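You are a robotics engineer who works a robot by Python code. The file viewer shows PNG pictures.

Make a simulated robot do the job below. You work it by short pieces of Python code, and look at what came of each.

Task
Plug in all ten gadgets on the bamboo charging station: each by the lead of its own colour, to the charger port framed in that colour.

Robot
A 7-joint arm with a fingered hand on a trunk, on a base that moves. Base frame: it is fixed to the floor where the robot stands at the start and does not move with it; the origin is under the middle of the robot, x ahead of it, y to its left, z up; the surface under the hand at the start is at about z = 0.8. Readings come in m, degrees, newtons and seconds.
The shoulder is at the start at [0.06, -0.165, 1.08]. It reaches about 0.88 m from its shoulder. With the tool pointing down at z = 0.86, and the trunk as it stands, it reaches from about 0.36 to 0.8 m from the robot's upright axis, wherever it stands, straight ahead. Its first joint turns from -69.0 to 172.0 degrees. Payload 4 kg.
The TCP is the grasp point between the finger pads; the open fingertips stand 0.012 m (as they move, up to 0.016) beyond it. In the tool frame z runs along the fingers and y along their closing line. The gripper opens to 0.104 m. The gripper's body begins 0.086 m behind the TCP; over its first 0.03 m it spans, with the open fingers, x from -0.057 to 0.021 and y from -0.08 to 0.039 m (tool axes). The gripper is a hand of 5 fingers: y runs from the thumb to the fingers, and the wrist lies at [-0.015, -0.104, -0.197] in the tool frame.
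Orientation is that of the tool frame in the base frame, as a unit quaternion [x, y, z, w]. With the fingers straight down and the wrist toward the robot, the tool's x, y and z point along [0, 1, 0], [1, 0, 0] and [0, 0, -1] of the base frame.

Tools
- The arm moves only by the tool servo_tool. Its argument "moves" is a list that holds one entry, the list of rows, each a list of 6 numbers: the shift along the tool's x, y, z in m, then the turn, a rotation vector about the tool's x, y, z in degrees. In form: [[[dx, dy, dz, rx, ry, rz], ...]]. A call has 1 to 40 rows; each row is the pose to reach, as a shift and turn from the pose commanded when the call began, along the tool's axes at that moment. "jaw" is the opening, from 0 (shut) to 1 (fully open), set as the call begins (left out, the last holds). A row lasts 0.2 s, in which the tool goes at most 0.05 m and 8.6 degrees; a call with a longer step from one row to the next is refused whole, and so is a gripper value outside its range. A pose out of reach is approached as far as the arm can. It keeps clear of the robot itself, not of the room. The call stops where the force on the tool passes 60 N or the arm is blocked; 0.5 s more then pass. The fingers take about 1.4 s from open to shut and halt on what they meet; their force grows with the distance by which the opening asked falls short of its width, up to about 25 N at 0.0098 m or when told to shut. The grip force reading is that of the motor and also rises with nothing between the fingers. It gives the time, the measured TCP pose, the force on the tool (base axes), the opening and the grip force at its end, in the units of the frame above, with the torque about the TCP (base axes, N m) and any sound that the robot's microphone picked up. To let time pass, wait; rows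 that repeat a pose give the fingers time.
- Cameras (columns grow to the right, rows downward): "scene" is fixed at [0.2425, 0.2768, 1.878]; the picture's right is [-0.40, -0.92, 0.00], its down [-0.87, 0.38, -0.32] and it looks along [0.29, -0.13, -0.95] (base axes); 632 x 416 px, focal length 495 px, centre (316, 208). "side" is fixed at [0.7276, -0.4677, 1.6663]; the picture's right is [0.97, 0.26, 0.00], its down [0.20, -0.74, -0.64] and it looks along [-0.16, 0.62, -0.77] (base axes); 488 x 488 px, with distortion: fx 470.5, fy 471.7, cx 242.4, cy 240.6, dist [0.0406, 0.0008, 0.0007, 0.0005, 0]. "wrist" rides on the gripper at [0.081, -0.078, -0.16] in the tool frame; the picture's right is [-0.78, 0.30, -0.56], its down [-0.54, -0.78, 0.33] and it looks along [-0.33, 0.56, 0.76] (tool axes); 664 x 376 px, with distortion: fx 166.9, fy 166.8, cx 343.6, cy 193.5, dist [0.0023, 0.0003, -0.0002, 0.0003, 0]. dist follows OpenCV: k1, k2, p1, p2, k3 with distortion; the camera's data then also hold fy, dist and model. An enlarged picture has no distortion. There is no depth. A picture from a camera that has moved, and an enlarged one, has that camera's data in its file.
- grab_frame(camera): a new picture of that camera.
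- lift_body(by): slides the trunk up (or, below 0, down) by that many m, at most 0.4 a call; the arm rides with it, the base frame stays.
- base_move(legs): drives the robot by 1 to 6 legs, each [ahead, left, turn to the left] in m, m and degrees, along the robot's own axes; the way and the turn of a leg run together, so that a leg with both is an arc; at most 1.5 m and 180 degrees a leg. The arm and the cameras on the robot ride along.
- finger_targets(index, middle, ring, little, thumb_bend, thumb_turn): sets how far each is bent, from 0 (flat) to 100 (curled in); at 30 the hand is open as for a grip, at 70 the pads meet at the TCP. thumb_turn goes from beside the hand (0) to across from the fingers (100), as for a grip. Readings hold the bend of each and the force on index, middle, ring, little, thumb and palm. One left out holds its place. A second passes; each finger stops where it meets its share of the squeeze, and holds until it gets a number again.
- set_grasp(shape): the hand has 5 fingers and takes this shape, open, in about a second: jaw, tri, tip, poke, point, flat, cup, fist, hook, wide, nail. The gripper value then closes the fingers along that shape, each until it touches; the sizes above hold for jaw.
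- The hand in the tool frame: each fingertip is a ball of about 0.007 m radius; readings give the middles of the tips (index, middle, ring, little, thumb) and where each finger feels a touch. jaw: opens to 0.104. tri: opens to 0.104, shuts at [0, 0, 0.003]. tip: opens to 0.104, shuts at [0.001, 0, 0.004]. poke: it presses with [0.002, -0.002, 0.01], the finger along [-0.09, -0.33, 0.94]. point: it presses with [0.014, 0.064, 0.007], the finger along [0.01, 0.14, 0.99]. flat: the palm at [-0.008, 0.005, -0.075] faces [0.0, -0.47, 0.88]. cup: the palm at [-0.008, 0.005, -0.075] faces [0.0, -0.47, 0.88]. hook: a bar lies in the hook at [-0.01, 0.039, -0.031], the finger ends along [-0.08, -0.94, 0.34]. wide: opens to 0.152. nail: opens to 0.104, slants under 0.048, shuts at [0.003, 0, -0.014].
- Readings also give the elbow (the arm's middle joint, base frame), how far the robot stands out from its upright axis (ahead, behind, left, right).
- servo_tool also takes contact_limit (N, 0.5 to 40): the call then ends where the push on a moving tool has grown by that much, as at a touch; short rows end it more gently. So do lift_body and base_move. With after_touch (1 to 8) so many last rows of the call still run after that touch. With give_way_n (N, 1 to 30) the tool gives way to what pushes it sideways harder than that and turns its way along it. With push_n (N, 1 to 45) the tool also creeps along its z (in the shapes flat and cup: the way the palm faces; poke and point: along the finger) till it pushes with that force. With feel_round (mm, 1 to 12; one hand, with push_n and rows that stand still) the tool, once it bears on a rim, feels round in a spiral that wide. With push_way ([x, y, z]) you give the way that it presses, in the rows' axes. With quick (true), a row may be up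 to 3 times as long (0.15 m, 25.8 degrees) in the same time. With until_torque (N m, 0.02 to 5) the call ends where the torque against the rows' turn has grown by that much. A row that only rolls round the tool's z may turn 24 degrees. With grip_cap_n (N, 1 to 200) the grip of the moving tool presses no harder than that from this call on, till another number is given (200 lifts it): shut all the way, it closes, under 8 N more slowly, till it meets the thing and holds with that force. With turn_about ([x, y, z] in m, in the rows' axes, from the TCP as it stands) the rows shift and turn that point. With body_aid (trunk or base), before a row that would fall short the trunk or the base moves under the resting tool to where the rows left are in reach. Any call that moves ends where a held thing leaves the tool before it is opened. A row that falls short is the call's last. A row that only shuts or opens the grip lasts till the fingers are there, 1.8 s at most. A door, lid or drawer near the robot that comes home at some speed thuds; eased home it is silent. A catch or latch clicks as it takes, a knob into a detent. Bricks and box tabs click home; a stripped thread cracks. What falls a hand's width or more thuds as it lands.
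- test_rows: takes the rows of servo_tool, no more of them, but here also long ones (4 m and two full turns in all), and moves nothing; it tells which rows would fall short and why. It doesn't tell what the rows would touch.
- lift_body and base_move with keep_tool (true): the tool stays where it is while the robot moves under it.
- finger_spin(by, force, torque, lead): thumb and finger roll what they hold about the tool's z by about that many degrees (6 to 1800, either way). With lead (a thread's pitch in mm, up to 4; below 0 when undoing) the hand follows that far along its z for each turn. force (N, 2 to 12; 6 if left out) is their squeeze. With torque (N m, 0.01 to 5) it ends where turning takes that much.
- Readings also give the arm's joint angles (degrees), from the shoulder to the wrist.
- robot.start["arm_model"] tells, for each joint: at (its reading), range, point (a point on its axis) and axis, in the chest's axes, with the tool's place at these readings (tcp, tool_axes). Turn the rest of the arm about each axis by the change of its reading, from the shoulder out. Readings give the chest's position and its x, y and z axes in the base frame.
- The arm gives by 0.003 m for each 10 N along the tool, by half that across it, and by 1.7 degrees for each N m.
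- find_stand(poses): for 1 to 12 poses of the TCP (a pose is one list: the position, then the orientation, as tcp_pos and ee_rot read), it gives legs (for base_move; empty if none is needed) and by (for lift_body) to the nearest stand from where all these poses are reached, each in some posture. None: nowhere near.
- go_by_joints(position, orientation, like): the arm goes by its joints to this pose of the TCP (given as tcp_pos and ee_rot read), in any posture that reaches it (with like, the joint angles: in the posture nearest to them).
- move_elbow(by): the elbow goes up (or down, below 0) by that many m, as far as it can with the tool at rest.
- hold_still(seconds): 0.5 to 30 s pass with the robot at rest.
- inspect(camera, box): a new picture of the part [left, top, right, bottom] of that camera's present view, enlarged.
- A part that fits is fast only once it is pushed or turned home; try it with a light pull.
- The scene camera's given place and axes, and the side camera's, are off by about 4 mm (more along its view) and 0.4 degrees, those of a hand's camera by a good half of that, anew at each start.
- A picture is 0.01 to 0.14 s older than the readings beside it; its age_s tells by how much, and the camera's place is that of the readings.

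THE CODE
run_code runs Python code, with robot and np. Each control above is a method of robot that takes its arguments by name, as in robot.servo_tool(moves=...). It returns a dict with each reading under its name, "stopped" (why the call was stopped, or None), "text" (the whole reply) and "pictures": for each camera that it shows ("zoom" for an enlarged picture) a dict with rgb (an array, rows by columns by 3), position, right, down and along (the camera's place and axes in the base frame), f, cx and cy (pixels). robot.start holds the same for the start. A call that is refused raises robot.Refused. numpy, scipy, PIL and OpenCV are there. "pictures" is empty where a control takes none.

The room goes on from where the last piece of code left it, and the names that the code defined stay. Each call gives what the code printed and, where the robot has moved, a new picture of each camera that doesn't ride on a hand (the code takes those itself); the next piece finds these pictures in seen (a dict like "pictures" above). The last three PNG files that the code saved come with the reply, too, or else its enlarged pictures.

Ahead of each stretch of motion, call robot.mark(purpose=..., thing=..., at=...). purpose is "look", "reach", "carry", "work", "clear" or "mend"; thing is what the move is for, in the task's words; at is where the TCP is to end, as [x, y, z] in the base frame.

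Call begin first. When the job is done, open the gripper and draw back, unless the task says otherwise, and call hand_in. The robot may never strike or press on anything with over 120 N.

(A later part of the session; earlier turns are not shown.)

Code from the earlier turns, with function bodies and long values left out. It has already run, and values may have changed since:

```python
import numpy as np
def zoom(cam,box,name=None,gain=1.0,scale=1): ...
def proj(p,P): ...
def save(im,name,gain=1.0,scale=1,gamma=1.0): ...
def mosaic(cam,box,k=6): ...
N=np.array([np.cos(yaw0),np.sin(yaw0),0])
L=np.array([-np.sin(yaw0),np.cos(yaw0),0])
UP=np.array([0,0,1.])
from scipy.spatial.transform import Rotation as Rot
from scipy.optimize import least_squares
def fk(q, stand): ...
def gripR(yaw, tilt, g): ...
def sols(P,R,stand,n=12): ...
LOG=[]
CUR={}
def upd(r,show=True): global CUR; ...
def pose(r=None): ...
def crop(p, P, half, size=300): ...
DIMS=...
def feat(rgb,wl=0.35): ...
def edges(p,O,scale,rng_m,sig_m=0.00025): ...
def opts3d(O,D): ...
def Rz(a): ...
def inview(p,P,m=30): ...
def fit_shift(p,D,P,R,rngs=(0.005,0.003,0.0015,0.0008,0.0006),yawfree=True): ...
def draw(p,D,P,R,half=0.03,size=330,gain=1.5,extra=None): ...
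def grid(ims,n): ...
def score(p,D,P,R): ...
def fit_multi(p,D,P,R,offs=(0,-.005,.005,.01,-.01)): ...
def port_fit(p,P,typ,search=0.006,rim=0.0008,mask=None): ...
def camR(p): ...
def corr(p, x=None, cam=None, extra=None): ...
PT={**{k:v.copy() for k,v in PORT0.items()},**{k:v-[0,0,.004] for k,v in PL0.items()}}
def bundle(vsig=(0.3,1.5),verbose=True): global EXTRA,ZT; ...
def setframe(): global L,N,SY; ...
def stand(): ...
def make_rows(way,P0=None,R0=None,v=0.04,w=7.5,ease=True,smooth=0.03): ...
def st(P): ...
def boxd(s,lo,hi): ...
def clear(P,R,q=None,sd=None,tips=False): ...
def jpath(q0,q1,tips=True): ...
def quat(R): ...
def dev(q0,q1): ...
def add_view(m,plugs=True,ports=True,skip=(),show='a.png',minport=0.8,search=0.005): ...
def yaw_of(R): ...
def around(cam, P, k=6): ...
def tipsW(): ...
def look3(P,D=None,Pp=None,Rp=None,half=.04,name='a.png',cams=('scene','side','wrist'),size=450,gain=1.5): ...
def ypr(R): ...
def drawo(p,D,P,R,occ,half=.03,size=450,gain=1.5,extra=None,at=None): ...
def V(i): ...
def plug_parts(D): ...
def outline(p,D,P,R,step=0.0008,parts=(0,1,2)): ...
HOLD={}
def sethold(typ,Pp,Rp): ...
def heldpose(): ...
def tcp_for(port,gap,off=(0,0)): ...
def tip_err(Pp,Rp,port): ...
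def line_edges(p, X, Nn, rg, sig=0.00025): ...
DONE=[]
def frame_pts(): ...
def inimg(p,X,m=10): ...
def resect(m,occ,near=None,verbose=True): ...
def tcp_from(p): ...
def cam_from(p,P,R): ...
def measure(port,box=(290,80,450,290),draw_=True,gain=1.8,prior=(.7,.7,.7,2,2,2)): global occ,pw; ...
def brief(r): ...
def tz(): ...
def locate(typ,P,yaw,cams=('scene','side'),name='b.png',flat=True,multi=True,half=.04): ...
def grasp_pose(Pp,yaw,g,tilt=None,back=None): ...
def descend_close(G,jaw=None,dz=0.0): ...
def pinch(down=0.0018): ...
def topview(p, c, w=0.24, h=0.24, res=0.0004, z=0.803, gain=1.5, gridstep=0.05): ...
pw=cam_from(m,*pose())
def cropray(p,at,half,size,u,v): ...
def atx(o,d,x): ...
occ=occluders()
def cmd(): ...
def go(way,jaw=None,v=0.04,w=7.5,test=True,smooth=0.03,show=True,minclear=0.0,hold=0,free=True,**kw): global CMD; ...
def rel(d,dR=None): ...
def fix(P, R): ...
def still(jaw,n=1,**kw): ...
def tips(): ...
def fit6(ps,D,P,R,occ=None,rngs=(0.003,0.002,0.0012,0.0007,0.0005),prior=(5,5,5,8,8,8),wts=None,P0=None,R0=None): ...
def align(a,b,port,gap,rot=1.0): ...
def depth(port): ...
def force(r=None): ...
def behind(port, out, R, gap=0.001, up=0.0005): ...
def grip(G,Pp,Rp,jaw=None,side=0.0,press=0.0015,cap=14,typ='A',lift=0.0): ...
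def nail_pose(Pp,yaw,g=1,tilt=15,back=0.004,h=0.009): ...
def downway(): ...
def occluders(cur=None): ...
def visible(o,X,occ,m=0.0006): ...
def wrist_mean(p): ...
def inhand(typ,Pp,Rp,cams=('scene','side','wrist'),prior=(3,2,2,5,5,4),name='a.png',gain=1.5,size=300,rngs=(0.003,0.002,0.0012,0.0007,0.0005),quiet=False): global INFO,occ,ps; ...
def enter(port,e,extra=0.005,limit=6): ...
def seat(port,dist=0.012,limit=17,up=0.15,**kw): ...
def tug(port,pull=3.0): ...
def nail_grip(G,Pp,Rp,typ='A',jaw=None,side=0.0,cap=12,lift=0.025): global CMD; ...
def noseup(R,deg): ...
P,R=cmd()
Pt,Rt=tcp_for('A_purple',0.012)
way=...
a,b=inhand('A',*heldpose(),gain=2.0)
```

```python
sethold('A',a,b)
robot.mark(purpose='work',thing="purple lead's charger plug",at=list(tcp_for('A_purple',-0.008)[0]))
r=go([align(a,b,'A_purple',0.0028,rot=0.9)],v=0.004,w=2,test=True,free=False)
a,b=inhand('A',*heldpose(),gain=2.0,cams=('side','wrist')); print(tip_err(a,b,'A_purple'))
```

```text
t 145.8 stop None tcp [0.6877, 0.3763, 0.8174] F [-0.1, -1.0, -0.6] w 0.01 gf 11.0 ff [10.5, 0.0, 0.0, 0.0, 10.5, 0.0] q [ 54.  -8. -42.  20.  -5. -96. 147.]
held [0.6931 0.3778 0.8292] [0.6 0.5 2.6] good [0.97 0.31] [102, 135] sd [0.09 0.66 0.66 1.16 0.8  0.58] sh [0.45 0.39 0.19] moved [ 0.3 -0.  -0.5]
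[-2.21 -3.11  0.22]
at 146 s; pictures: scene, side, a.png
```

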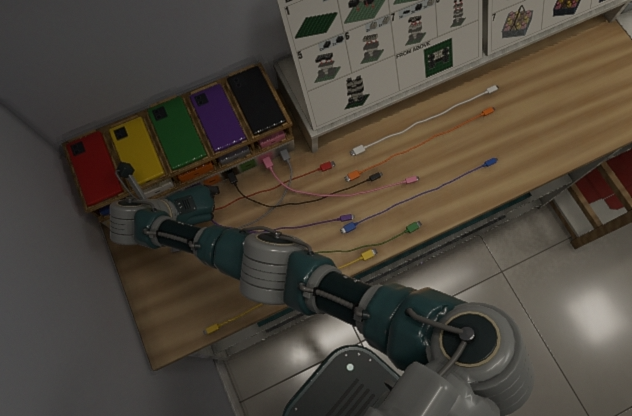

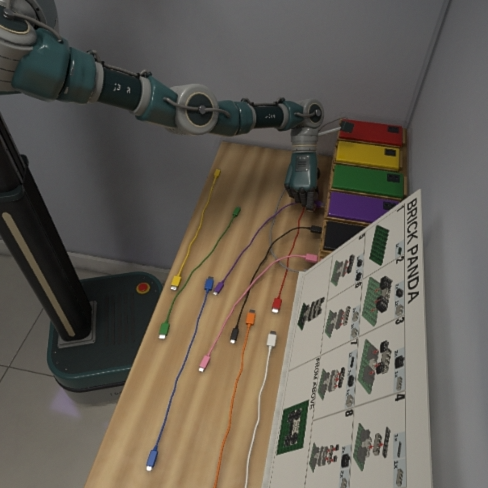

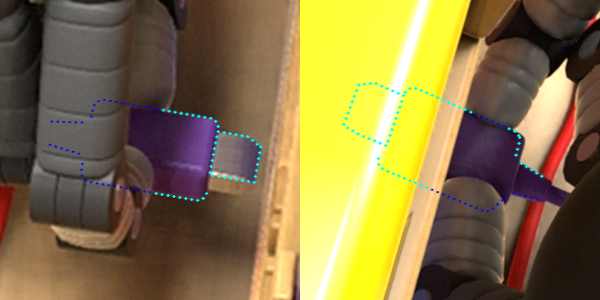

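```python
r=go([rel(-N*0.007+L*.002)],v=0.004,test=False,free=False)
r=upd(robot.lift_body(by=-0.08,keep_tool=True)); CMD=None
a,b=inhand('A',*heldpose(),gain=2.0,cams=('side','wrist')); print(tip_err(a,b,'A_purple'))
sethold('A',a,b)
r=go([align(a,b,'A_purple',0.003,rot=0.6)],v=0.003,w=2,test=True,free=False)
a,b=inhand('A',*heldpose(),gain=2.0,cams=('side','wrist'),name='b.png'); print(tip_err(a,b,'A_purple'))
```

```text
t 147.1 stop None tcp [0.6801, 0.378, 0.8195] F [0.4, 0.0, -0.3] w 0.01 gf 10.7 ff [10.6, 0.0, 0.0, 0.0, 10.5, 0.0] q [ 54.  -6. -50.  26.   3. -99. 149.]
t 148.8 stop None tcp [0.6801, 0.3784, 0.8179] F [-0.8, 0.5, 0.4] w 0.01 gf 10.9 ff [10.5, 0.1, 0.0, 0.1, 10.5, 0.0] q [  53.    2.  -50.   48.    5. -116.  146.]
held [0.6852 0.3795 0.8305] [0.  0.2 1.4] good [0.88 0.93] [102, 121] sd [0.11 0.66 0.65 1.03 0.66 0.45] sh [-0.63  0.47  0.56] moved [-0.1 -0.4  0.3]
[-10.01  -1.26   1.39]
t 150.4 stop None tcp [0.688, 0.3785, 0.8169] F [0.1, 0.7, 0.1] w 0.0104 gf 10.6 ff [11.6, 0.0, 0.0, 0.1, 11.6, 0.0] q [  54.    1.  -50.   44.    4. -114.  145.]
held [0.6929 0.3808 0.828 ] [-3.   1.8  2. ] good [0.99 0.28] [96, 120] sd [0.1  0.66 0.66 1.17 0.75 0.58] sh [-1.01  0.04 -0.58] moved [-0.2  0.9 -1.4]
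[-2.37 -1.41 -0.44]
at 150 s; pictures: scene, side, a.png, b.png
```

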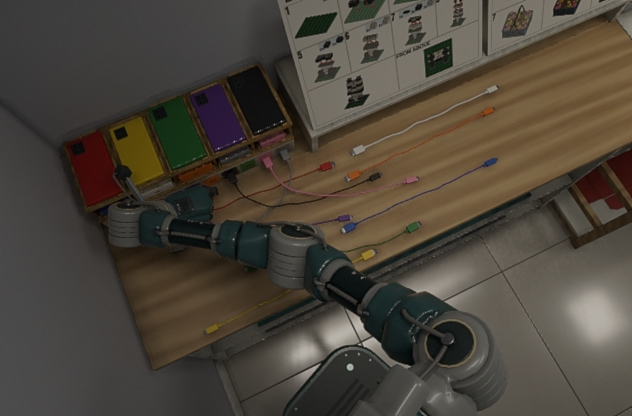

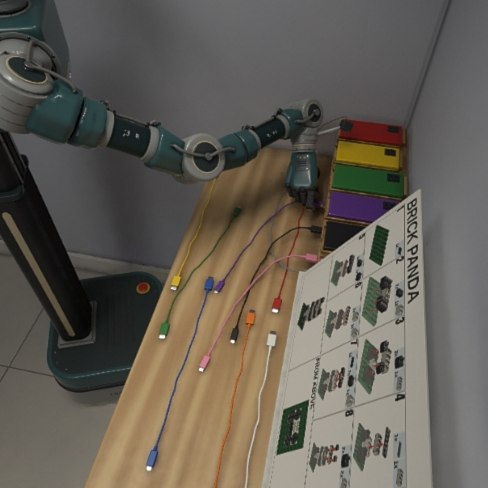

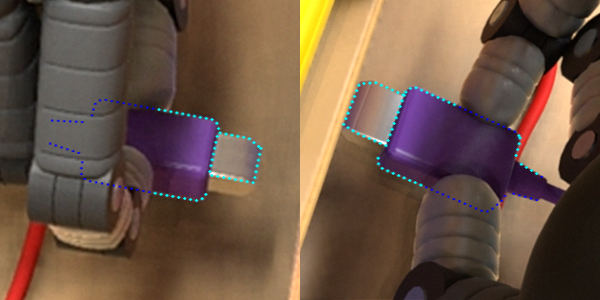

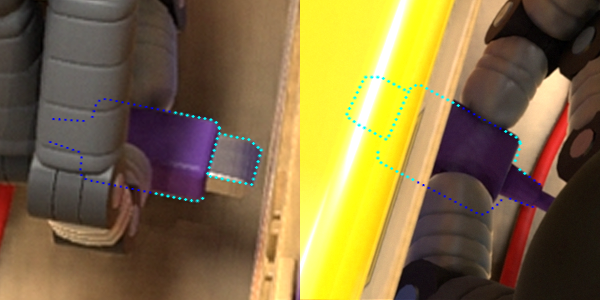

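```python
_vis0=visible
def visible(o,X,occ,m=0.0006,station=True):
    ok=_vis0(o,X,occ,m)
    if station:
        so=st(o)[0]; sx=st(X); d=sx-so; d[np.abs(d)<1e-9]=1e-9
        for lo,hi in (([-.002,-.428,.856],[.2,.032,.868]),([-.002,-.428,.923],[.2,.032,.938]),([.002,-.428,.86],[.2,.032,.949]),([.0008,-.428,.7],[.2,.032,.86])):
            t0=(np.array(lo)-so)/d; t1=(np.array(hi)-so)/d
            tn=np.minimum(t0,t1).max(1); tf=np.maximum(t0,t1).min(1)
            ok&=~((tn<tf)&(tn<1)&(tf>0))
    return ok
_resect_src=None
def resect(m,occ,verbose=True):
    X,Nn,G=frame_pts(); x=np.zeros(6); p=corr(m)
    ok=inimg(p,X)&visible(p['position'],X-N*.003,occ,0.002); X,Nn,G=X[ok],Nn[ok],G[ok]
    pk=[]
    for k in PT:
        if k[1]=='_' and k not in DONE and inimg(p,PT[k][None],25)[0] and visible(p['position'],PT[k][None],occ,0.004,station=False)[0]:
            Q,s=port_fit(p,PT[k],k[0],search=0.004)
            if s>0.85: pk.append((k,proj(p,Q)[0]))
    for rg in (0.003,0.002,0.001,0.0007):
        p=corr(m,extra=x); Q=[];NN=[];W=[];XX=[];SS=[]
        for g in np.unique(G):
            i=G==g; q,n,st_,s=line_edges(p,X[i],Nn[i],rg); Q.append(q);NN.append(n);W.append(np.clip(st_/0.04,0,1));XX.append(X[i]);SS.append(s)
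        Q,NN,W,XX,SS=map(np.concatenate,(Q,NN,W,XX,SS))
        sig=np.maximum(0.5,SS*max(0.0001,rg/5))
        def res(y):
            p=corr(m,extra=y); o=W*((proj(p,XX)-Q)*NN).sum(1)/sig
            o=np.sign(o)*np.sqrt(np.log1p(o*o))*0.6
            o2=((proj(p,np.array([PT[k] for k,_ in pk]))-np.array([u for _,u in pk]))/0.5).ravel() if pk else np.zeros(0)
            return np.r_[o,np.sign(o2)*np.sqrt(2*np.log1p(o2*o2/2)),y/np.array([1.2,1.2,1.2,3,3,3])]
        s=least_squares(res,x); x=s.x
    p=corr(m,extra=x); e=((proj(p,XX)-Q)*NN).sum(1)/SS*1e3
    if verbose: print('resect',np.round(x,2),'edges',len(e),'good',round(float(np.mean((np.abs(e)<.3)&(W>.4))),2),'ports',len(pk))
    return p,x
a,b=inhand('A',*heldpose(),gain=2.0,cams=('side','wrist'),prior=(2,1.2,1.2,1.5,1.5,1.5)); print(tip_err(a,b,'A_purple'))
```

```text
held [0.693  0.3807 0.8285] [-2.4 -0.6  1.3] good [0.84 0.85] [96, 20] sd [0.12 0.58 0.58 0.98 1.06 0.96] sh [-0.26  0.91 -0.37] moved [-0.   0.8 -0.9]
[-2.18 -1.3  -0.86]
at 151 s; pictures: a.png
```

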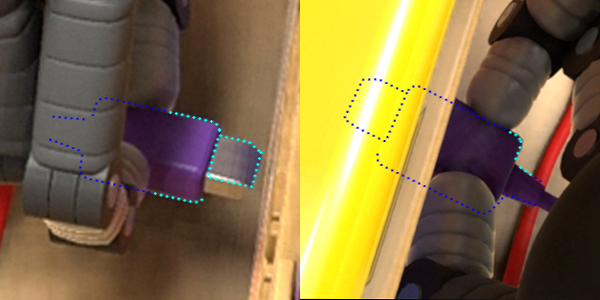

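```python
for r in LOG[-6:]:
    P,R=pose(r); print(r['time'],P,ypr(R@gripR(0,15,1).T),r['fingertips'][0],r['fingertips'][4],r['touch'][0],r['touch'][4],r['torque'])
```

```text
139.7 [0.6599 0.2443 1.0435] [55.7 17.8 -0. ] [0.003, 0.0129, -0.0135] [0.0032, -0.0149, -0.0145] [0.0013, 0.0083, -0.0105] [0.0006, -0.0089, -0.0109] [-0.01, 0.0, 0.0]
143.6 [0.6785 0.3797 0.8146] [ 2.4 -0.3  0.1] [0.0039, 0.0134, -0.0129] [0.0017, -0.0149, -0.015] [0.003, 0.0075, -0.0096] [0.0011, -0.0088, -0.0109] [0.04, 0.0, -0.01]
145.8 [0.6877 0.3763 0.8174] [-1.2 -0.4 -3.2] [0.0039, 0.0134, -0.0129] [0.0028, -0.015, -0.0151] [0.0025, 0.0078, -0.0102] [0.0008, -0.0091, -0.0115] [0.01, 0.01, -0.03]
147.1 [0.6801 0.378  0.8195] [-1.4 -0.5 -3.3] [0.0034, 0.0112, -0.014] [0.0028, -0.015, -0.0151] [0.0028, 0.0078, -0.0101] [0.0011, -0.009, -0.0112] [0.01, 0.04, 0.02]
148.8 [0.6801 0.3784 0.8179] [-1.2 -0.5 -3.2] [0.0034, 0.0112, -0.014] [0.0028, -0.015, -0.0151] [0.0016, 0.008, -0.01] [0.0007, -0.0094, -0.0109] [0.01, 0.01, 0.03]
150.4 [0.688  0.3785 0.8169] [-0.1 -0.5 -4.2] [0.0035, 0.0119, -0.0134] [0.0042, -0.0148, -0.015] [0.0011, 0.008, -0.01] [0.0014, -0.0091, -0.0114] [0.0, 0.02, -0.01]
at 151 s; pictures: none, as the robot has not moved
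```

```python
sethold('A',a,b)
r=go([align(a,b,'A_purple',0.0018,rot=0.5)],v=0.002,w=2,test=False,free=False)
a,b=inhand('A',*heldpose(),gain=2.0,cams=('side','wrist'),prior=(2,1.2,1.2,1.5,1.5,2.5),name=None); e=tip_err(a,b,'A_purple'); print(e)
sethold('A',a,b)
d=enter('A_purple',e)
if d[0]>2.2: ok=seat('A_purple',jaw=0,grip_cap_n=200)
ps=look3(PT['A_purple']-N*.012,half=.03,size=300,cams=('side',),gain=2)
```

```text
t 151.3 stop None tcp [0.6872, 0.3793, 0.8179] F [0.1, 0.3, 0.2] w 0.0101 gf 10.7 ff [11.3, 0.1, 0.0, 0.0, 11.2, 0.0] q [  54.    1.  -51.   46.    4. -114.  143.]
held [0.6932 0.3814 0.8287] [-2.7  0.7  0.4] good [0.96 1.  ] [97, 22] sd [0.11 0.57 0.57 0.91 0.93 0.86] sh [-0.5   0.25  0.05] moved [ 1.1 -0.6 -0.8]
[-2.03 -0.79 -0.16]
t 153.2 stop stopped in row 6: the force on the tool changed by as much as was asked; the commanded pose now lies on the row's line, as far along as the tool got tcp [0.6934, 0.3808, 0.8179] F [-0.1, -0.6, 0.8] w 0.0098 gf 24.4 ff [22.8, 0.0, 0.1, 0.0, 21.8, 0.0] q [  55.    1.  -51.   44.    4. -112.  143.]
   depth [ 4.22  0.33 -0.16] F [-0.1 -0.6  0.8]
t 155.5 stop None tcp [0.7017, 0.3793, 0.8188] F [-10.7, -4.6, 0.0] w 0.0103 gf 25.1 ff [24.8, 0.1, 0.1, 0.1, 21.0, 0.0] q [  56.   -0.  -51.   39.    4. -110.  142.]
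  HEARD snap
   depth [12.49 -1.59  0.63] F [-10.9  -4.2   0. ]
   tips [0.0043, 0.0138, -0.0129] [0.0018, -0.0139, -0.0145] touch [[0.0011, 0.0074, -0.0089], [-0.0009, -0.0091, -0.0102]]
at 155 s; pictures: scene, side, a.png
```

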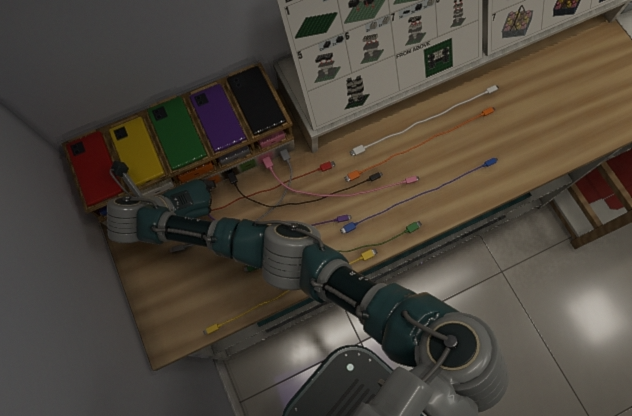

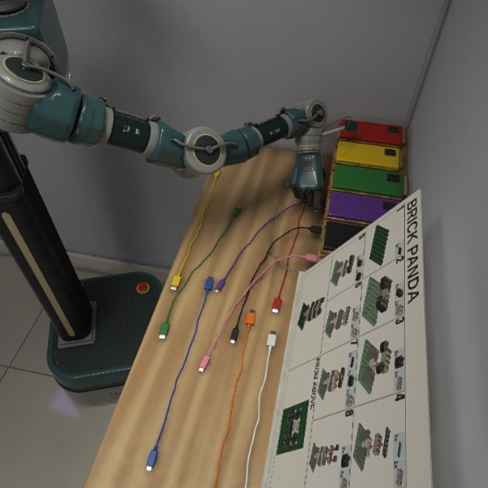

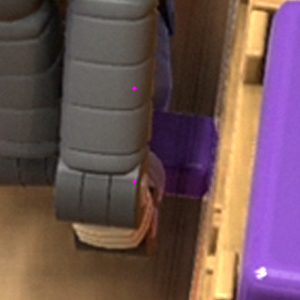

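```python
def tug(port,pull=2.5):
    if port not in DONE: DONE.append(port)
    F=force(); P1=pose()[0]
    r=go([rel(-N*(-F[0]+pull)*0.00075+(L*F[1]+UP*F[2])*.0003)],v=0.0035,hold=1,test=False,minclear=-0.012,free=False); print('   pull',force(),round((pose()[0]-P1)@N*1e3,1))
tug('A_purple')
robot.mark(purpose='clear',thing="purple lead's charger plug",at=list(pose()[0]-N*.05+UP*.17))
r=still(0.23)
P,R=cmd()
r=go([(P-N*.02+UP*.02,R),(P-N*.06+UP*.035-L*.03,Rz(20)@R)],minclear=-0.003,smooth=.01)
r=upd(robot.lift_body(by=0.13)); CMD=None
Pp,Rp=locate('A',PT['greenA'],-78)
G=nail_pose(Pp,yaw_of(Rp),g=2,tilt=50,back=0.0055); print(G[0],clear(*G)[:3])
go([(np.array([0.52,0.1,0.92]),gripR(-70,25,2)),(G[0]+UP*.05,G[1]),(G[0],G[1])],test='only',minclear=-0.002)
```

```text
t 156.8 stop None tcp [0.6973, 0.3801, 0.8177] F [7.1, -0.1, -0.4] w 0.0096 gf 24.9 ff [21.0, 0.0, 0.0, 0.1, 21.9, 0.1] q [  55.    1.  -51.   44.    3. -112.  143.]
   pull [ 7.1 -0.4 -0.4] -4.4
t 158.8 stop None tcp [0.6974, 0.378, 0.8194] F [0.8, 0.8, -0.2] w 0.0245 gf 0.1 ff [0.0, 0.0, 0.0, 0.1, 0.0, 0.1] q [  55.    1.  -51.   43.    3. -112.  142.]
t 160.9 stop None tcp [0.6362, 0.3461, 0.8542] F [0.1, 0.1, 0.6] w 0.0239 gf 0.1 ff [0.0, 0.1, 0.1, 0.0, 0.0, 0.1] q [  65.   24.  -86.   86.   37. -115.  155.]
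t 163.2 stop None tcp [0.6364, 0.3474, 0.9846] F [1.0, 0.0, -0.1] w 0.0239 gf 0.0 ff [0.0, 0.0, 0.0, 0.0, 0.0, 0.0] q [  65.   24.  -86.   86.   37. -115.  155.]
plug [ 0.4467 -0.0369  0.8047] [-83.3  -1.1   0.4] [0.   0.95] [188, 185]
[ 0.4475 -0.0441  0.8011] [(0.00695996498310337, 'table', 'thb1'), (0.20284125761614769, 'poster', 'lknk'), (0.21524743121370896, 'ledge', 'lknk')]
(0.00695996498310337, 'table', 'thb1') 20 every row is in reach
at 163 s; pictures: scene, side, b.png
```

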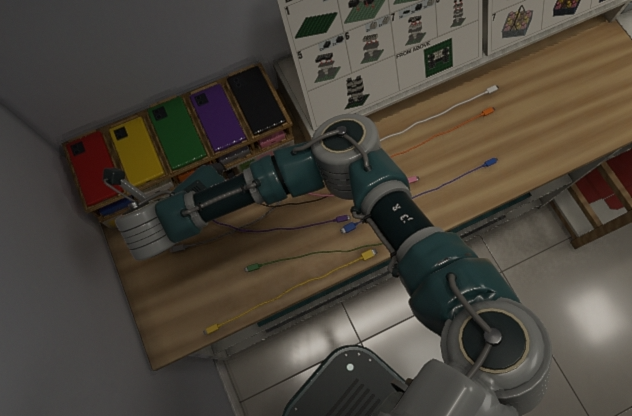

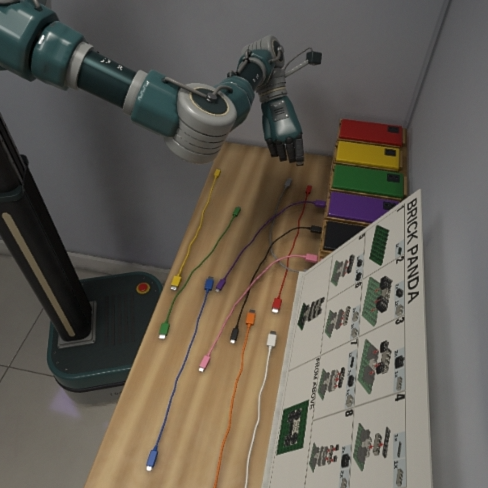

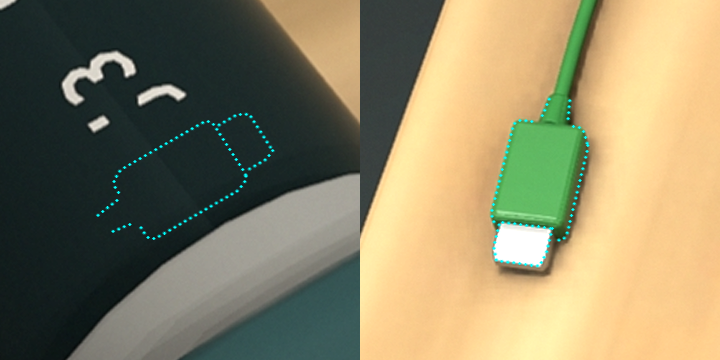

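```python
_occ0=occluders
def occluders(cur=None):
    cur=cur or CUR; C,r=_occ0(cur); pts=fk(cur['joint angles'],stand())[2]
    ex=[pts[3]*(1-t)+pts[5]*t for t in np.linspace(0,1,9)]+[pts[1]*(1-t)+pts[3]*t for t in np.linspace(0,1,8)]
    return np.vstack([C,ex]),np.r_[r,.07,.055,.05,.045,.042,.042,.045,.05,.06,[.08,.07,.06,.055,.055,.055,.06,.07]]
robot.mark(purpose='reach',thing="green lead's charger plug",at=list(G[0]))
r=go([(np.array([0.52,0.1,0.92]),gripR(-70,25,2)),(G[0]+UP*.05,G[1]),(G[0]+UP*.014,G[1])],jaw=0.26); print((pose()[0]-G[0])*1e3); tips()
Pp,Rp=locate('A',Pp,yaw_of(Rp),multi=False,name=None)
ps=look3(Pp,DIMS['A'],Pp,Rp,half=.05,size=400)
```

```text
t 167.5 stop None tcp [0.4497, -0.0454, 0.8171] F [-0.2, 0.2, 0.4] w 0.0273 gf 0.1 ff [0.0, 0.1, 0.0, 0.0, 0.0, 0.0] q [  41.   60. -121.  109.   -2. -100.   99.]
[ 2.1776 -1.2947 15.9598]
   tips [0.0017, 0.0204, -0.0136] [0.0017, -0.0224, -0.0147] touch None
plug [ 0.4467 -0.0368  0.8047] [-83.5  -1.7   1. ] [0.7  0.95] [27, 186]
at 168 s; pictures: scene, side, a.png
```

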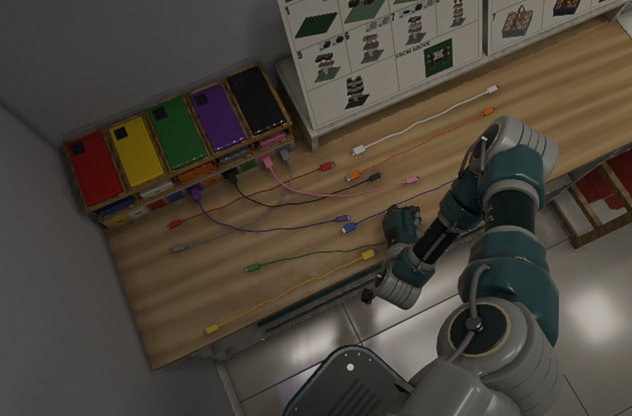

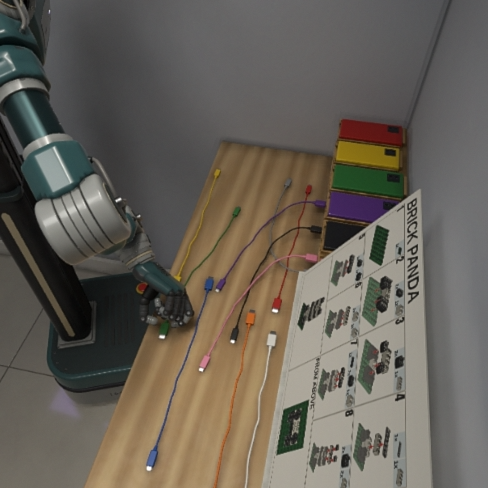

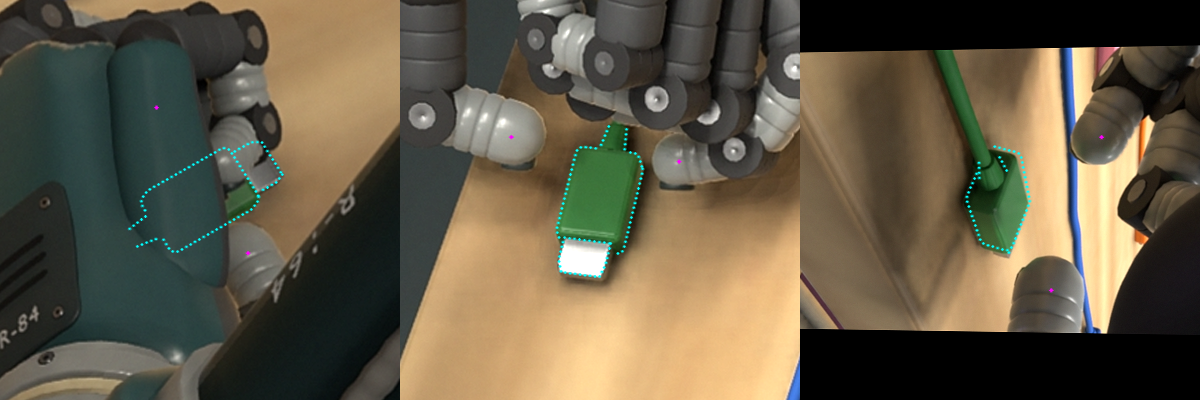

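```python
G=grasp_pose(Pp,yaw_of(Rp),2,tilt=45,back=0.005)
robot.mark(purpose='reach',thing="green lead's charger plug",at=list(G[0]))
r=go([(G[0]+UP*.025,G[1])],v=0.015,test=False)
r=upd(robot.set_grasp(shape='tip'))
r=go([(G[0]+UP*.012,G[1])],v=0.003,jaw=0.26,test=False,hold=1); print((pose()[0]-G[0])*1e3); tips()
e=pose()[0]-cmd()[0]; T=G[0]-0.4*e*[1,1,0]-UP*(.003+e[2])
r=go([(T+UP*.008,G[1]),(T,G[1])],v=0.004,test=False,smooth=0,minclear=-0.005,free=False,hold=1); print((pose()[0]-G[0])*1e3,force()); tips()
ps=look3(Pp,DIMS['A'],Pp,Rp,half=.03,size=450,cams=('side','wrist'))
```

```text
t 168.7 stop None tcp [0.4458, -0.0321, 0.8383] F [-0.1, 0.0, -0.1] w 0.0273 gf 0.0 ff [0.0, 0.0, 0.1, 0.0, 0.0, 0.0] q [  43.   64. -120.  115.   -4.  -98.   99.]
t 169.6 stop None tcp [0.4457, -0.0322, 0.8383] F [0.4, 0.6, -0.6] w 0.0959 gf 0.0 ff [0.0, 0.0, 0.0, 0.1, 0.0, 0.0] q [  43.   64. -120.  115.   -4.  -98.   99.]
t 171.6 stop None tcp [0.4463, -0.0309, 0.8227] F [0.4, -0.3, 0.0] w 0.0254 gf 0.1 ff [0.0, 0.1, 0.1, 0.1, 0.0, 0.0] q [  42.   62. -120.  112.   -3.  -97.  100.]
[ 0.3424 -0.4708 11.6835]
   tips [0.0002, 0.0198, 0.0037] [0.0005, -0.0205, 0.0036] touch None
t 173.4 stop None tcp [0.4472, -0.0305, 0.8106] F [-1.3, 0.3, 4.7] w 0.0285 gf 5.4 ff [4.0, 0.1, 0.0, 0.1, 1.3, 0.0] q [  42.   60. -121.  110.   -3.  -96.  102.]
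[ 1.2424 -0.0708 -0.4165] [-1.3  0.4  4.7]
   tips [0.0002, 0.0198, 0.0037] [-0.0015, -0.0217, 0.0037] touch [[0.0021, 0.0213, 0.0121], [0.0029, -0.0256, 0.0117]]
at 173 s; pictures: scene, side, a.png
```

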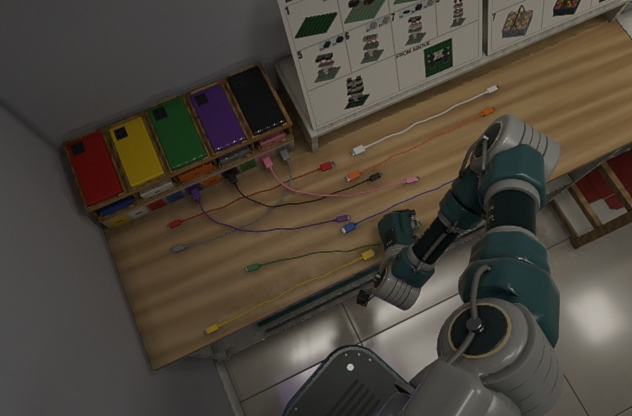

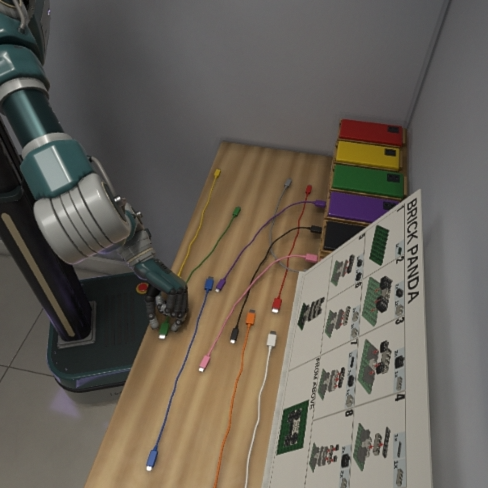

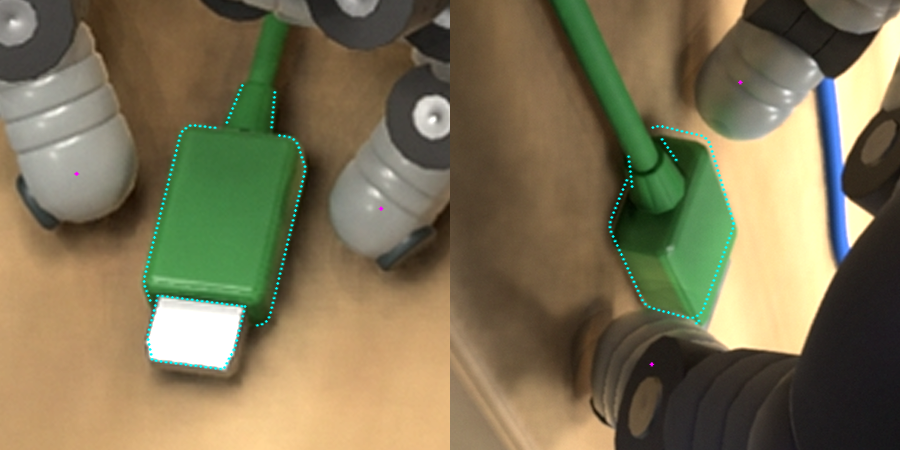

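```python
r=go([rel(-UP*.002)],v=0.002,test=False,minclear=-0.006,free=False,hold=1); tips()
r=still(0,n=3,grip_cap_n=10); tips()
P,R=pose(); lat=(Pp-P)@R[:,1]; mid=(CUR['fingertips'][0][1]+CUR['fingertips'][4][1])/2
sethold('A',Pp+R[:,1]*(mid-lat),Rp)
r=go([rel(UP*.025)],v=0.007,test=False); tips()
a,b=inhand('A',*heldpose(),size=400)
```

```text
t 174.6 stop None tcp [0.4475, -0.0305, 0.8104] F [-0.3, 0.2, 12.0] w 0.025 gf 0.3 ff [10.2, 0.1, 0.0, 0.0, 1.4, 0.0] q [  42.   60. -121.  109.   -3.  -96.  102.]
   tips [0.0, 0.0194, 0.0042] [-0.0014, -0.0178, 0.002] touch [[0.0029, 0.0203, 0.0117], [0.0025, -0.0207, 0.0117]]
t 175.9 stop None tcp [0.4496, -0.0313, 0.81] F [3.5, -1.0, 11.3] w 0.0202 gf 10.0 ff [15.0, 0.1, 0.0, 0.0, 5.2, 0.0] q [  42.   60. -121.  109.   -3.  -96.  102.]
   tips [0.0, 0.0163, 0.0034] [-0.0002, -0.0109, 0.001] touch [[0.0021, 0.0159, 0.0088], [-0.0005, -0.0051, 0.0019]]
t 177.5 stop None tcp [0.4475, -0.0321, 0.8314] F [-0.1, 0.3, 0.4] w 0.019 gf 4.2 ff [2.7, 0.1, 0.0, 0.0, 2.7, 0.0] q [  43.   63. -120.  114.   -3.  -98.  100.]
   tips [-0.0002, 0.0156, 0.003] [-0.0004, -0.0148, 0.0016] touch [[-0.0002, 0.0091, 0.0034], [0.0001, -0.0078, 0.0018]]
held [ 0.4482 -0.0386  0.8254] [-85.9  -0.5  -0.6] good [0.86 0.95 0.78] [65, 149, 77] sd [0.08 0.06 0.16 1.08 0.47 0.28] sh [ 0.28 -0.11  0.14] moved [ 1.5 -2.8 -0.7]
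at 177 s; pictures: scene, side, a.png
```

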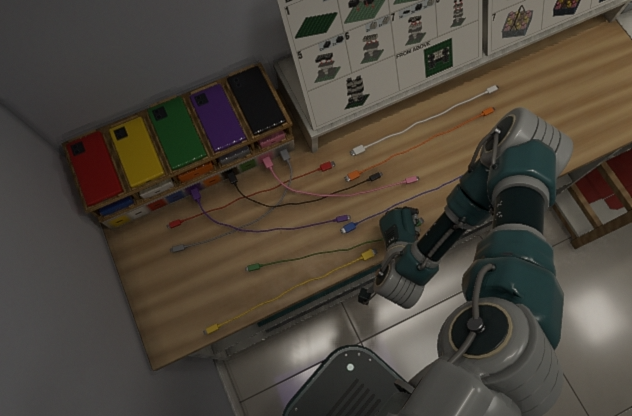

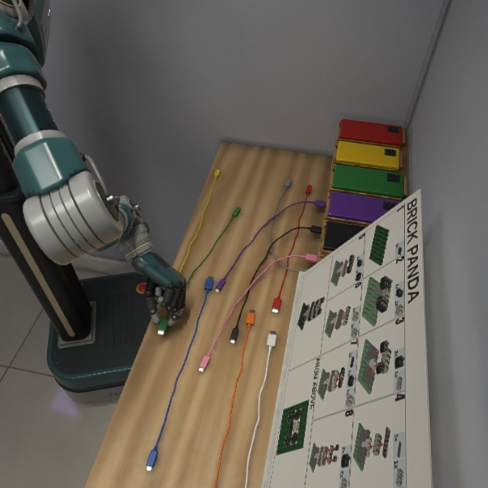

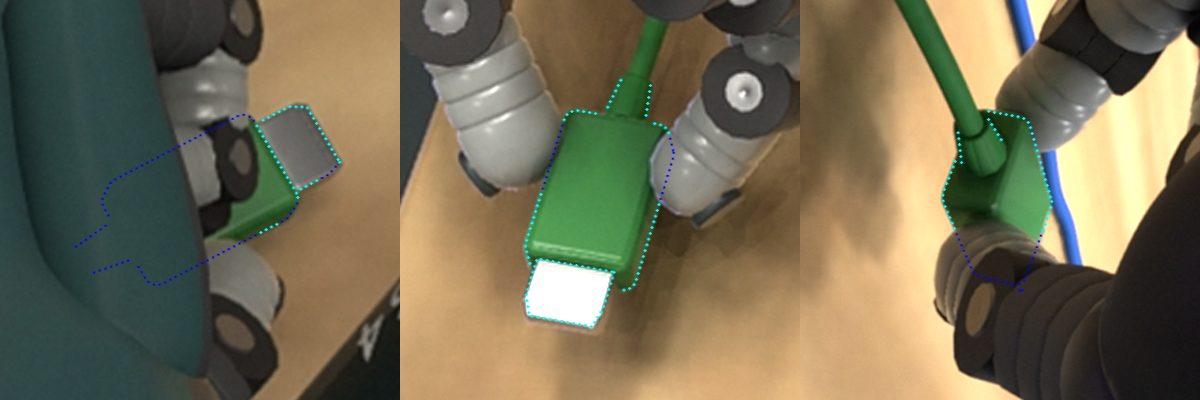

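```python
sethold('A',a,b)
Pt,Rt=tcp_for('A_green',0.015); P,R=cmd()
robot.mark(purpose='carry',thing="green lead's charger plug",at=list(Pt))
way=[(np.array([0.46,0.0,0.90]),Rz(10)@R),(np.array([0.57,0.15,0.92]),Rz(-30)@Rt),(Pt-N*.03+UP*.025,Rz(-5)@Rt),(Pt,Rt)]
r=go(way,v=0.025,smooth=0.02); tips()
if not r['stopped']:
    e=measure('A_green',prior=(1,1,1,3,3,3)); print(e)
w=robot.grab_frame(camera='wrist')['pictures']['wrist']; save(w['rgb'],'b.png',1.5,1.5)
```

```text
t 182.3 stop None tcp [0.6812, 0.2458, 0.835] F [-0.1, 0.3, 0.8] w 0.0141 gf 4.5 ff [3.4, 0.1, 0.0, 0.0, 3.3, 0.1] q [  56.   53. -109.   83.  -64.  -18.   84.]
   tips [-0.0002, 0.0156, 0.003] [-0.0009, -0.0125, 0.0029] touch [[-0.0004, 0.0102, 0.0038], [0.0002, -0.0069, 0.0029]]
resect [ 0.29  0.06  0.71  0.15 -1.09 -0.39] edges 292 good 0.87 ports 8
read [-12.79  -1.65  -0.07] pred [-13.31  -1.14  -0.54] fit [-13.41  -0.51   0.72] [ 2.8  2.7 -1.6] [0.96]
[-0.0134 -0.0008  0.0001]
at 182 s; pictures: scene, side, a.png, b.png
```

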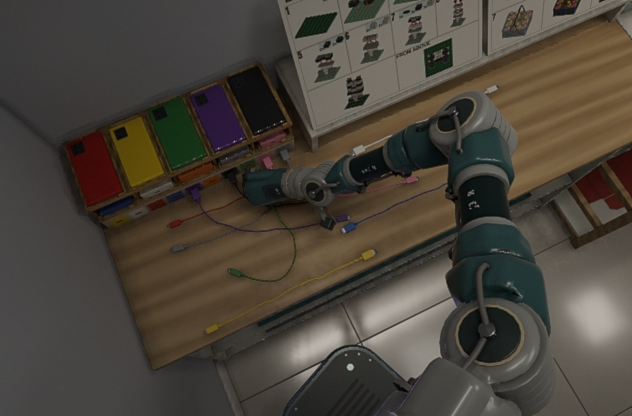

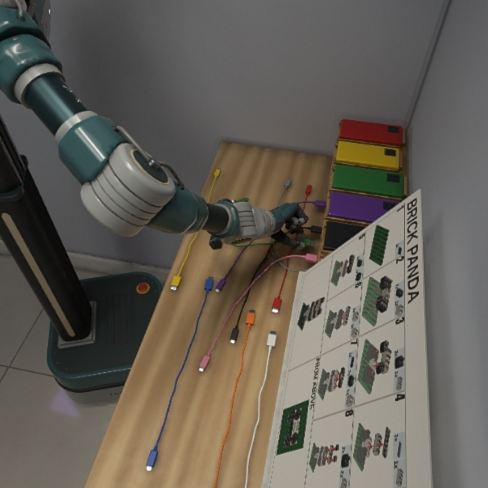

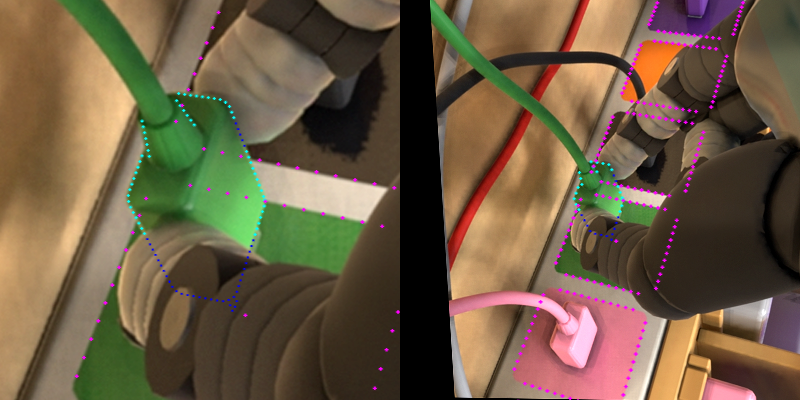

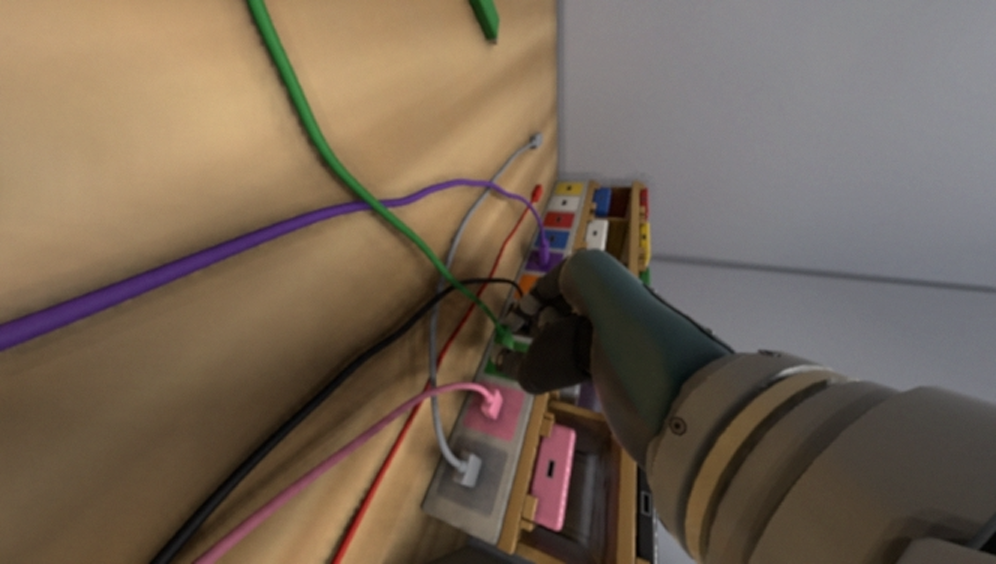

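```python
def measure2(port,box=(290,80,450,290),cams=('side',),gain=1.8,prior=(1,1,1,3,3,3),name='a.png'):
    global pw,occ,ps
    occ=occluders(); D=DIMS[HOLD['typ']]
    pw,x=resect(mosaic('wrist',list(box),6),occ)
    Pv,Rv=tcp_from(pw); Pa,Ra=Pv+Rv@HOLD['p'],Rv@HOLD['R']
    ps=[pw]+[around(c,Pa) for c in cams]
    a,b,info=fit6(ps,D,Pa,Ra,occ,rngs=(0.002,0.0012,0.0007,0.0005),prior=prior)
    print('read',tip_err(*heldpose(),port),'pred',tip_err(Pa,Ra,port),'fit',tip_err(a,b,port),ypr(b),info['good'],info['n'])
    if name: save(np.hstack([drawo(p,D,a,b,occ,half=.03,size=300,extra=[PT[port]],gain=gain) for p in ps]),name)
    HOLD.update(p=Rv.T@(a-Pv),R=Rv.T@b)
    return a,b
a,b=measure2('A_green',name='b.png')
robot.mark(purpose='work',thing="green lead's charger plug",at=list(tcp_for('A_green',-0.008)[0]))
r=go([align(a,b,'A_green',0.0028,rot=0.6)],v=0.004,w=2,test=False,free=False); tips()
a,b=measure2('A_green')
```

```text
resect [ 0.27  0.09  0.74  0.19 -1.02 -0.44] edges 292 good 0.88 ports 8
read [-12.79  -1.65  -0.07] pred [-13.28  -1.13  -0.55] fit [-11.87   0.34   0.05] [3.1 2.4 0.5] [0.96 0.93] [68, 109]
t 183.3 stop None tcp [0.69, 0.2462, 0.836] F [-0.5, -0.7, -0.1] w 0.0141 gf 4.4 ff [3.3, 0.0, 0.1, 0.0, 3.4, 0.1] q [  56.   53. -108.   81.  -65.  -15.   86.]
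   tips [-0.0002, 0.0156, 0.003] [-0.0009, -0.0125, 0.0029] touch [[0.0, 0.0101, 0.0041], [-0.0007, -0.0066, 0.003]]
resect [ 0.14 -0.55 -1.46  0.35  0.15  0.04] edges 305 good 0.87 ports 8
read [-2.71 -0.3   0.75] pred [-3.28  0.68  0.34] fit [-3.2   0.91  0.33] [3.2 1.3 2. ] [0.87 0.98] [68, 107]
at 184 s; pictures: scene, side, b.png, a.png
```

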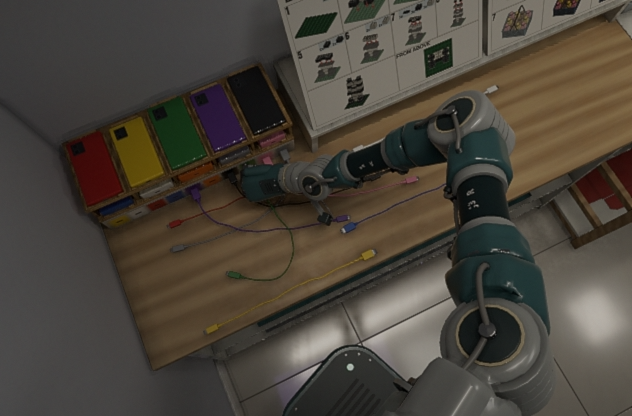

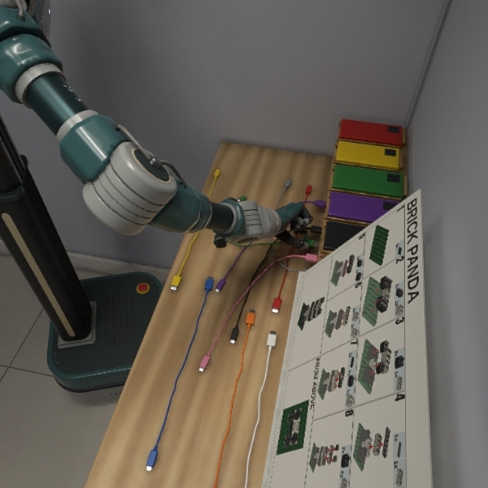

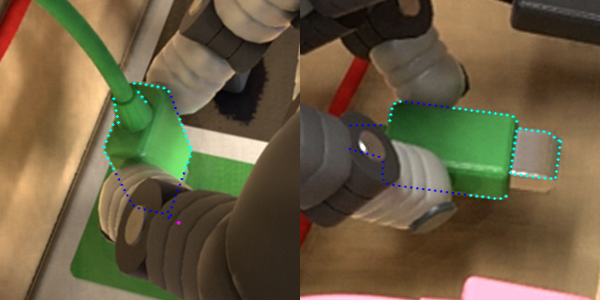

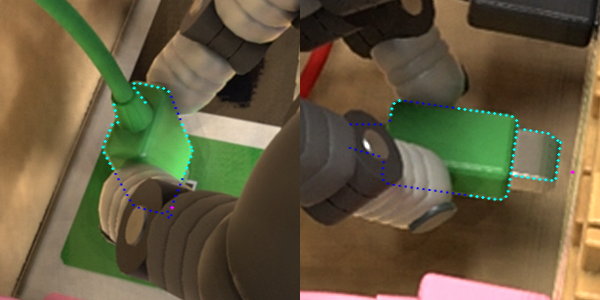

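```python
e=tip_err(a,b,'A_green'); sethold('A',a,b)
d=enter('A_green',e,limit=5)
if d[0]>2.2: ok=seat('A_green',jaw=0,grip_cap_n=200,up=0.05)
ps=look3(PT['A_green']-N*.012,half=.03,size=300,cams=('side','wrist'),gain=2)
```

```text
t 185.3 stop None tcp [0.6964, 0.2464, 0.835] F [-3.1, 0.3, 0.5] w 0.0153 gf 10.0 ff [7.7, 0.0, 0.0, 0.0, 7.6, 0.0] q [  56.   52. -106.   79.  -68.  -13.   89.]
   depth [ 3.18  0.93 -0.72] F [-3.1  0.4  0.5]
t 187.5 stop None tcp [0.7037, 0.2466, 0.8351] F [-9.9, 0.0, 2.8] w 0.0131 gf 24.8 ff [24.0, 0.0, 0.0, 0.1, 24.4, 0.0] q [  57.   52. -107.   77.  -72.  -12.   94.]
  HEARD snap
   depth [10.44  0.77 -0.84] F [-9.9  0.4  2.8]
   tips [0.0011, 0.0141, 0.0037] [0.0017, -0.0109, 0.0021] touch [[0.001, 0.0097, 0.0036], [0.0009, -0.0068, 0.0025]]
at 188 s; pictures: scene, side, a.png
```

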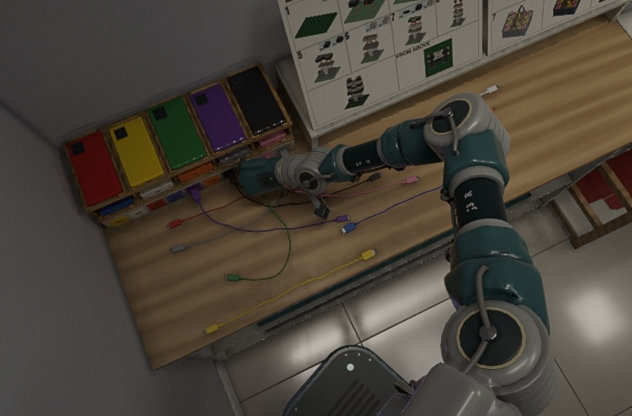

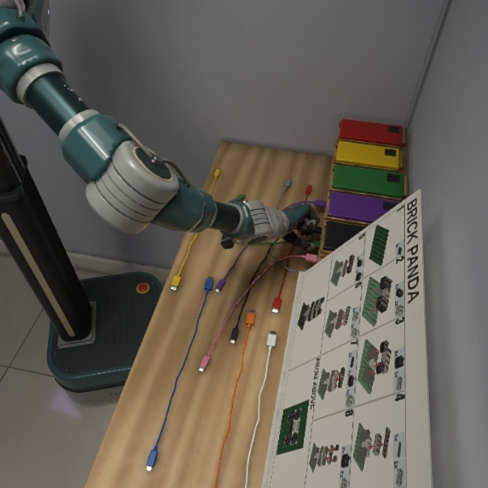

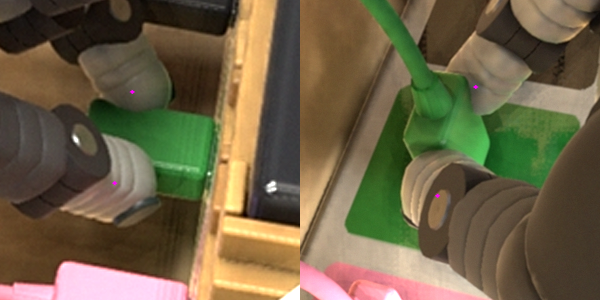

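```python
tug('A_green')
robot.mark(purpose='clear',thing="green lead's charger plug",at=list(pose()[0]-N*.07+UP*.09))
r=still(0.22)
P,R=cmd()
r=go([(P-N*.02+UP*.025,R),(P-N*.07+UP*.07+L*.02,R),(np.array([0.60,0.36,0.92]),gripR(92,20,1))],minclear=-0.003,smooth=.015)
r=upd(robot.set_grasp(shape='nail'))
Pp,Rp=locate('C',[0.612,0.465,ZT],92)
def survey(name='c.png',gain=1.7,box=(60,110,520,345),res=0.0007):
    m=corr(mosaic('scene',list(box),2.5)); save(topview(m,[0.565,0.2],0.84,0.38,res,gain=gain),name); return m
m=survey()
```

```text
t 189.2 stop None tcp [0.7027, 0.246, 0.836] F [1.8, -0.5, -1.5] w 0.0122 gf 25.0 ff [19.9, 0.0, 0.0, 0.1, 19.7, 0.0] q [  58.   52. -109.   79.  -67.  -14.   89.]
   pull [ 1.8 -0.6 -1.5] -1.0
t 190.8 stop None tcp [0.7001, 0.2475, 0.8359] F [0.6, -0.2, 0.0] w 0.0228 gf 0.1 ff [0.0, 0.0, 0.0, 0.0, 0.1, 0.1] q [  58.   52. -109.   79.  -67.  -14.   89.]
t 195.3 stop None tcp [0.5995, 0.3611, 0.9182] F [-0.6, -0.4, -0.2] w 0.0206 gf 0.1 ff [0.0, 0.0, 0.0, 0.0, 0.1, 0.0] q [  62.   47. -100.  105.   16.  -57.  118.]
t 196.2 stop None tcp [0.5996, 0.3612, 0.9183] F [0.6, -0.7, 0.6] w 0.0978 gf 0.1 ff [0.0, 0.0, 0.0, 0.0, 0.1, 0.0] q [  62.   47. -100.  105.   16.  -57.  118.]
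plug [0.6079 0.4607 0.805 ] [81.5 -0.1  0.5] [0.9  0.36] [145, 59]
at 198 s; pictures: scene, side, b.png, c.png
```

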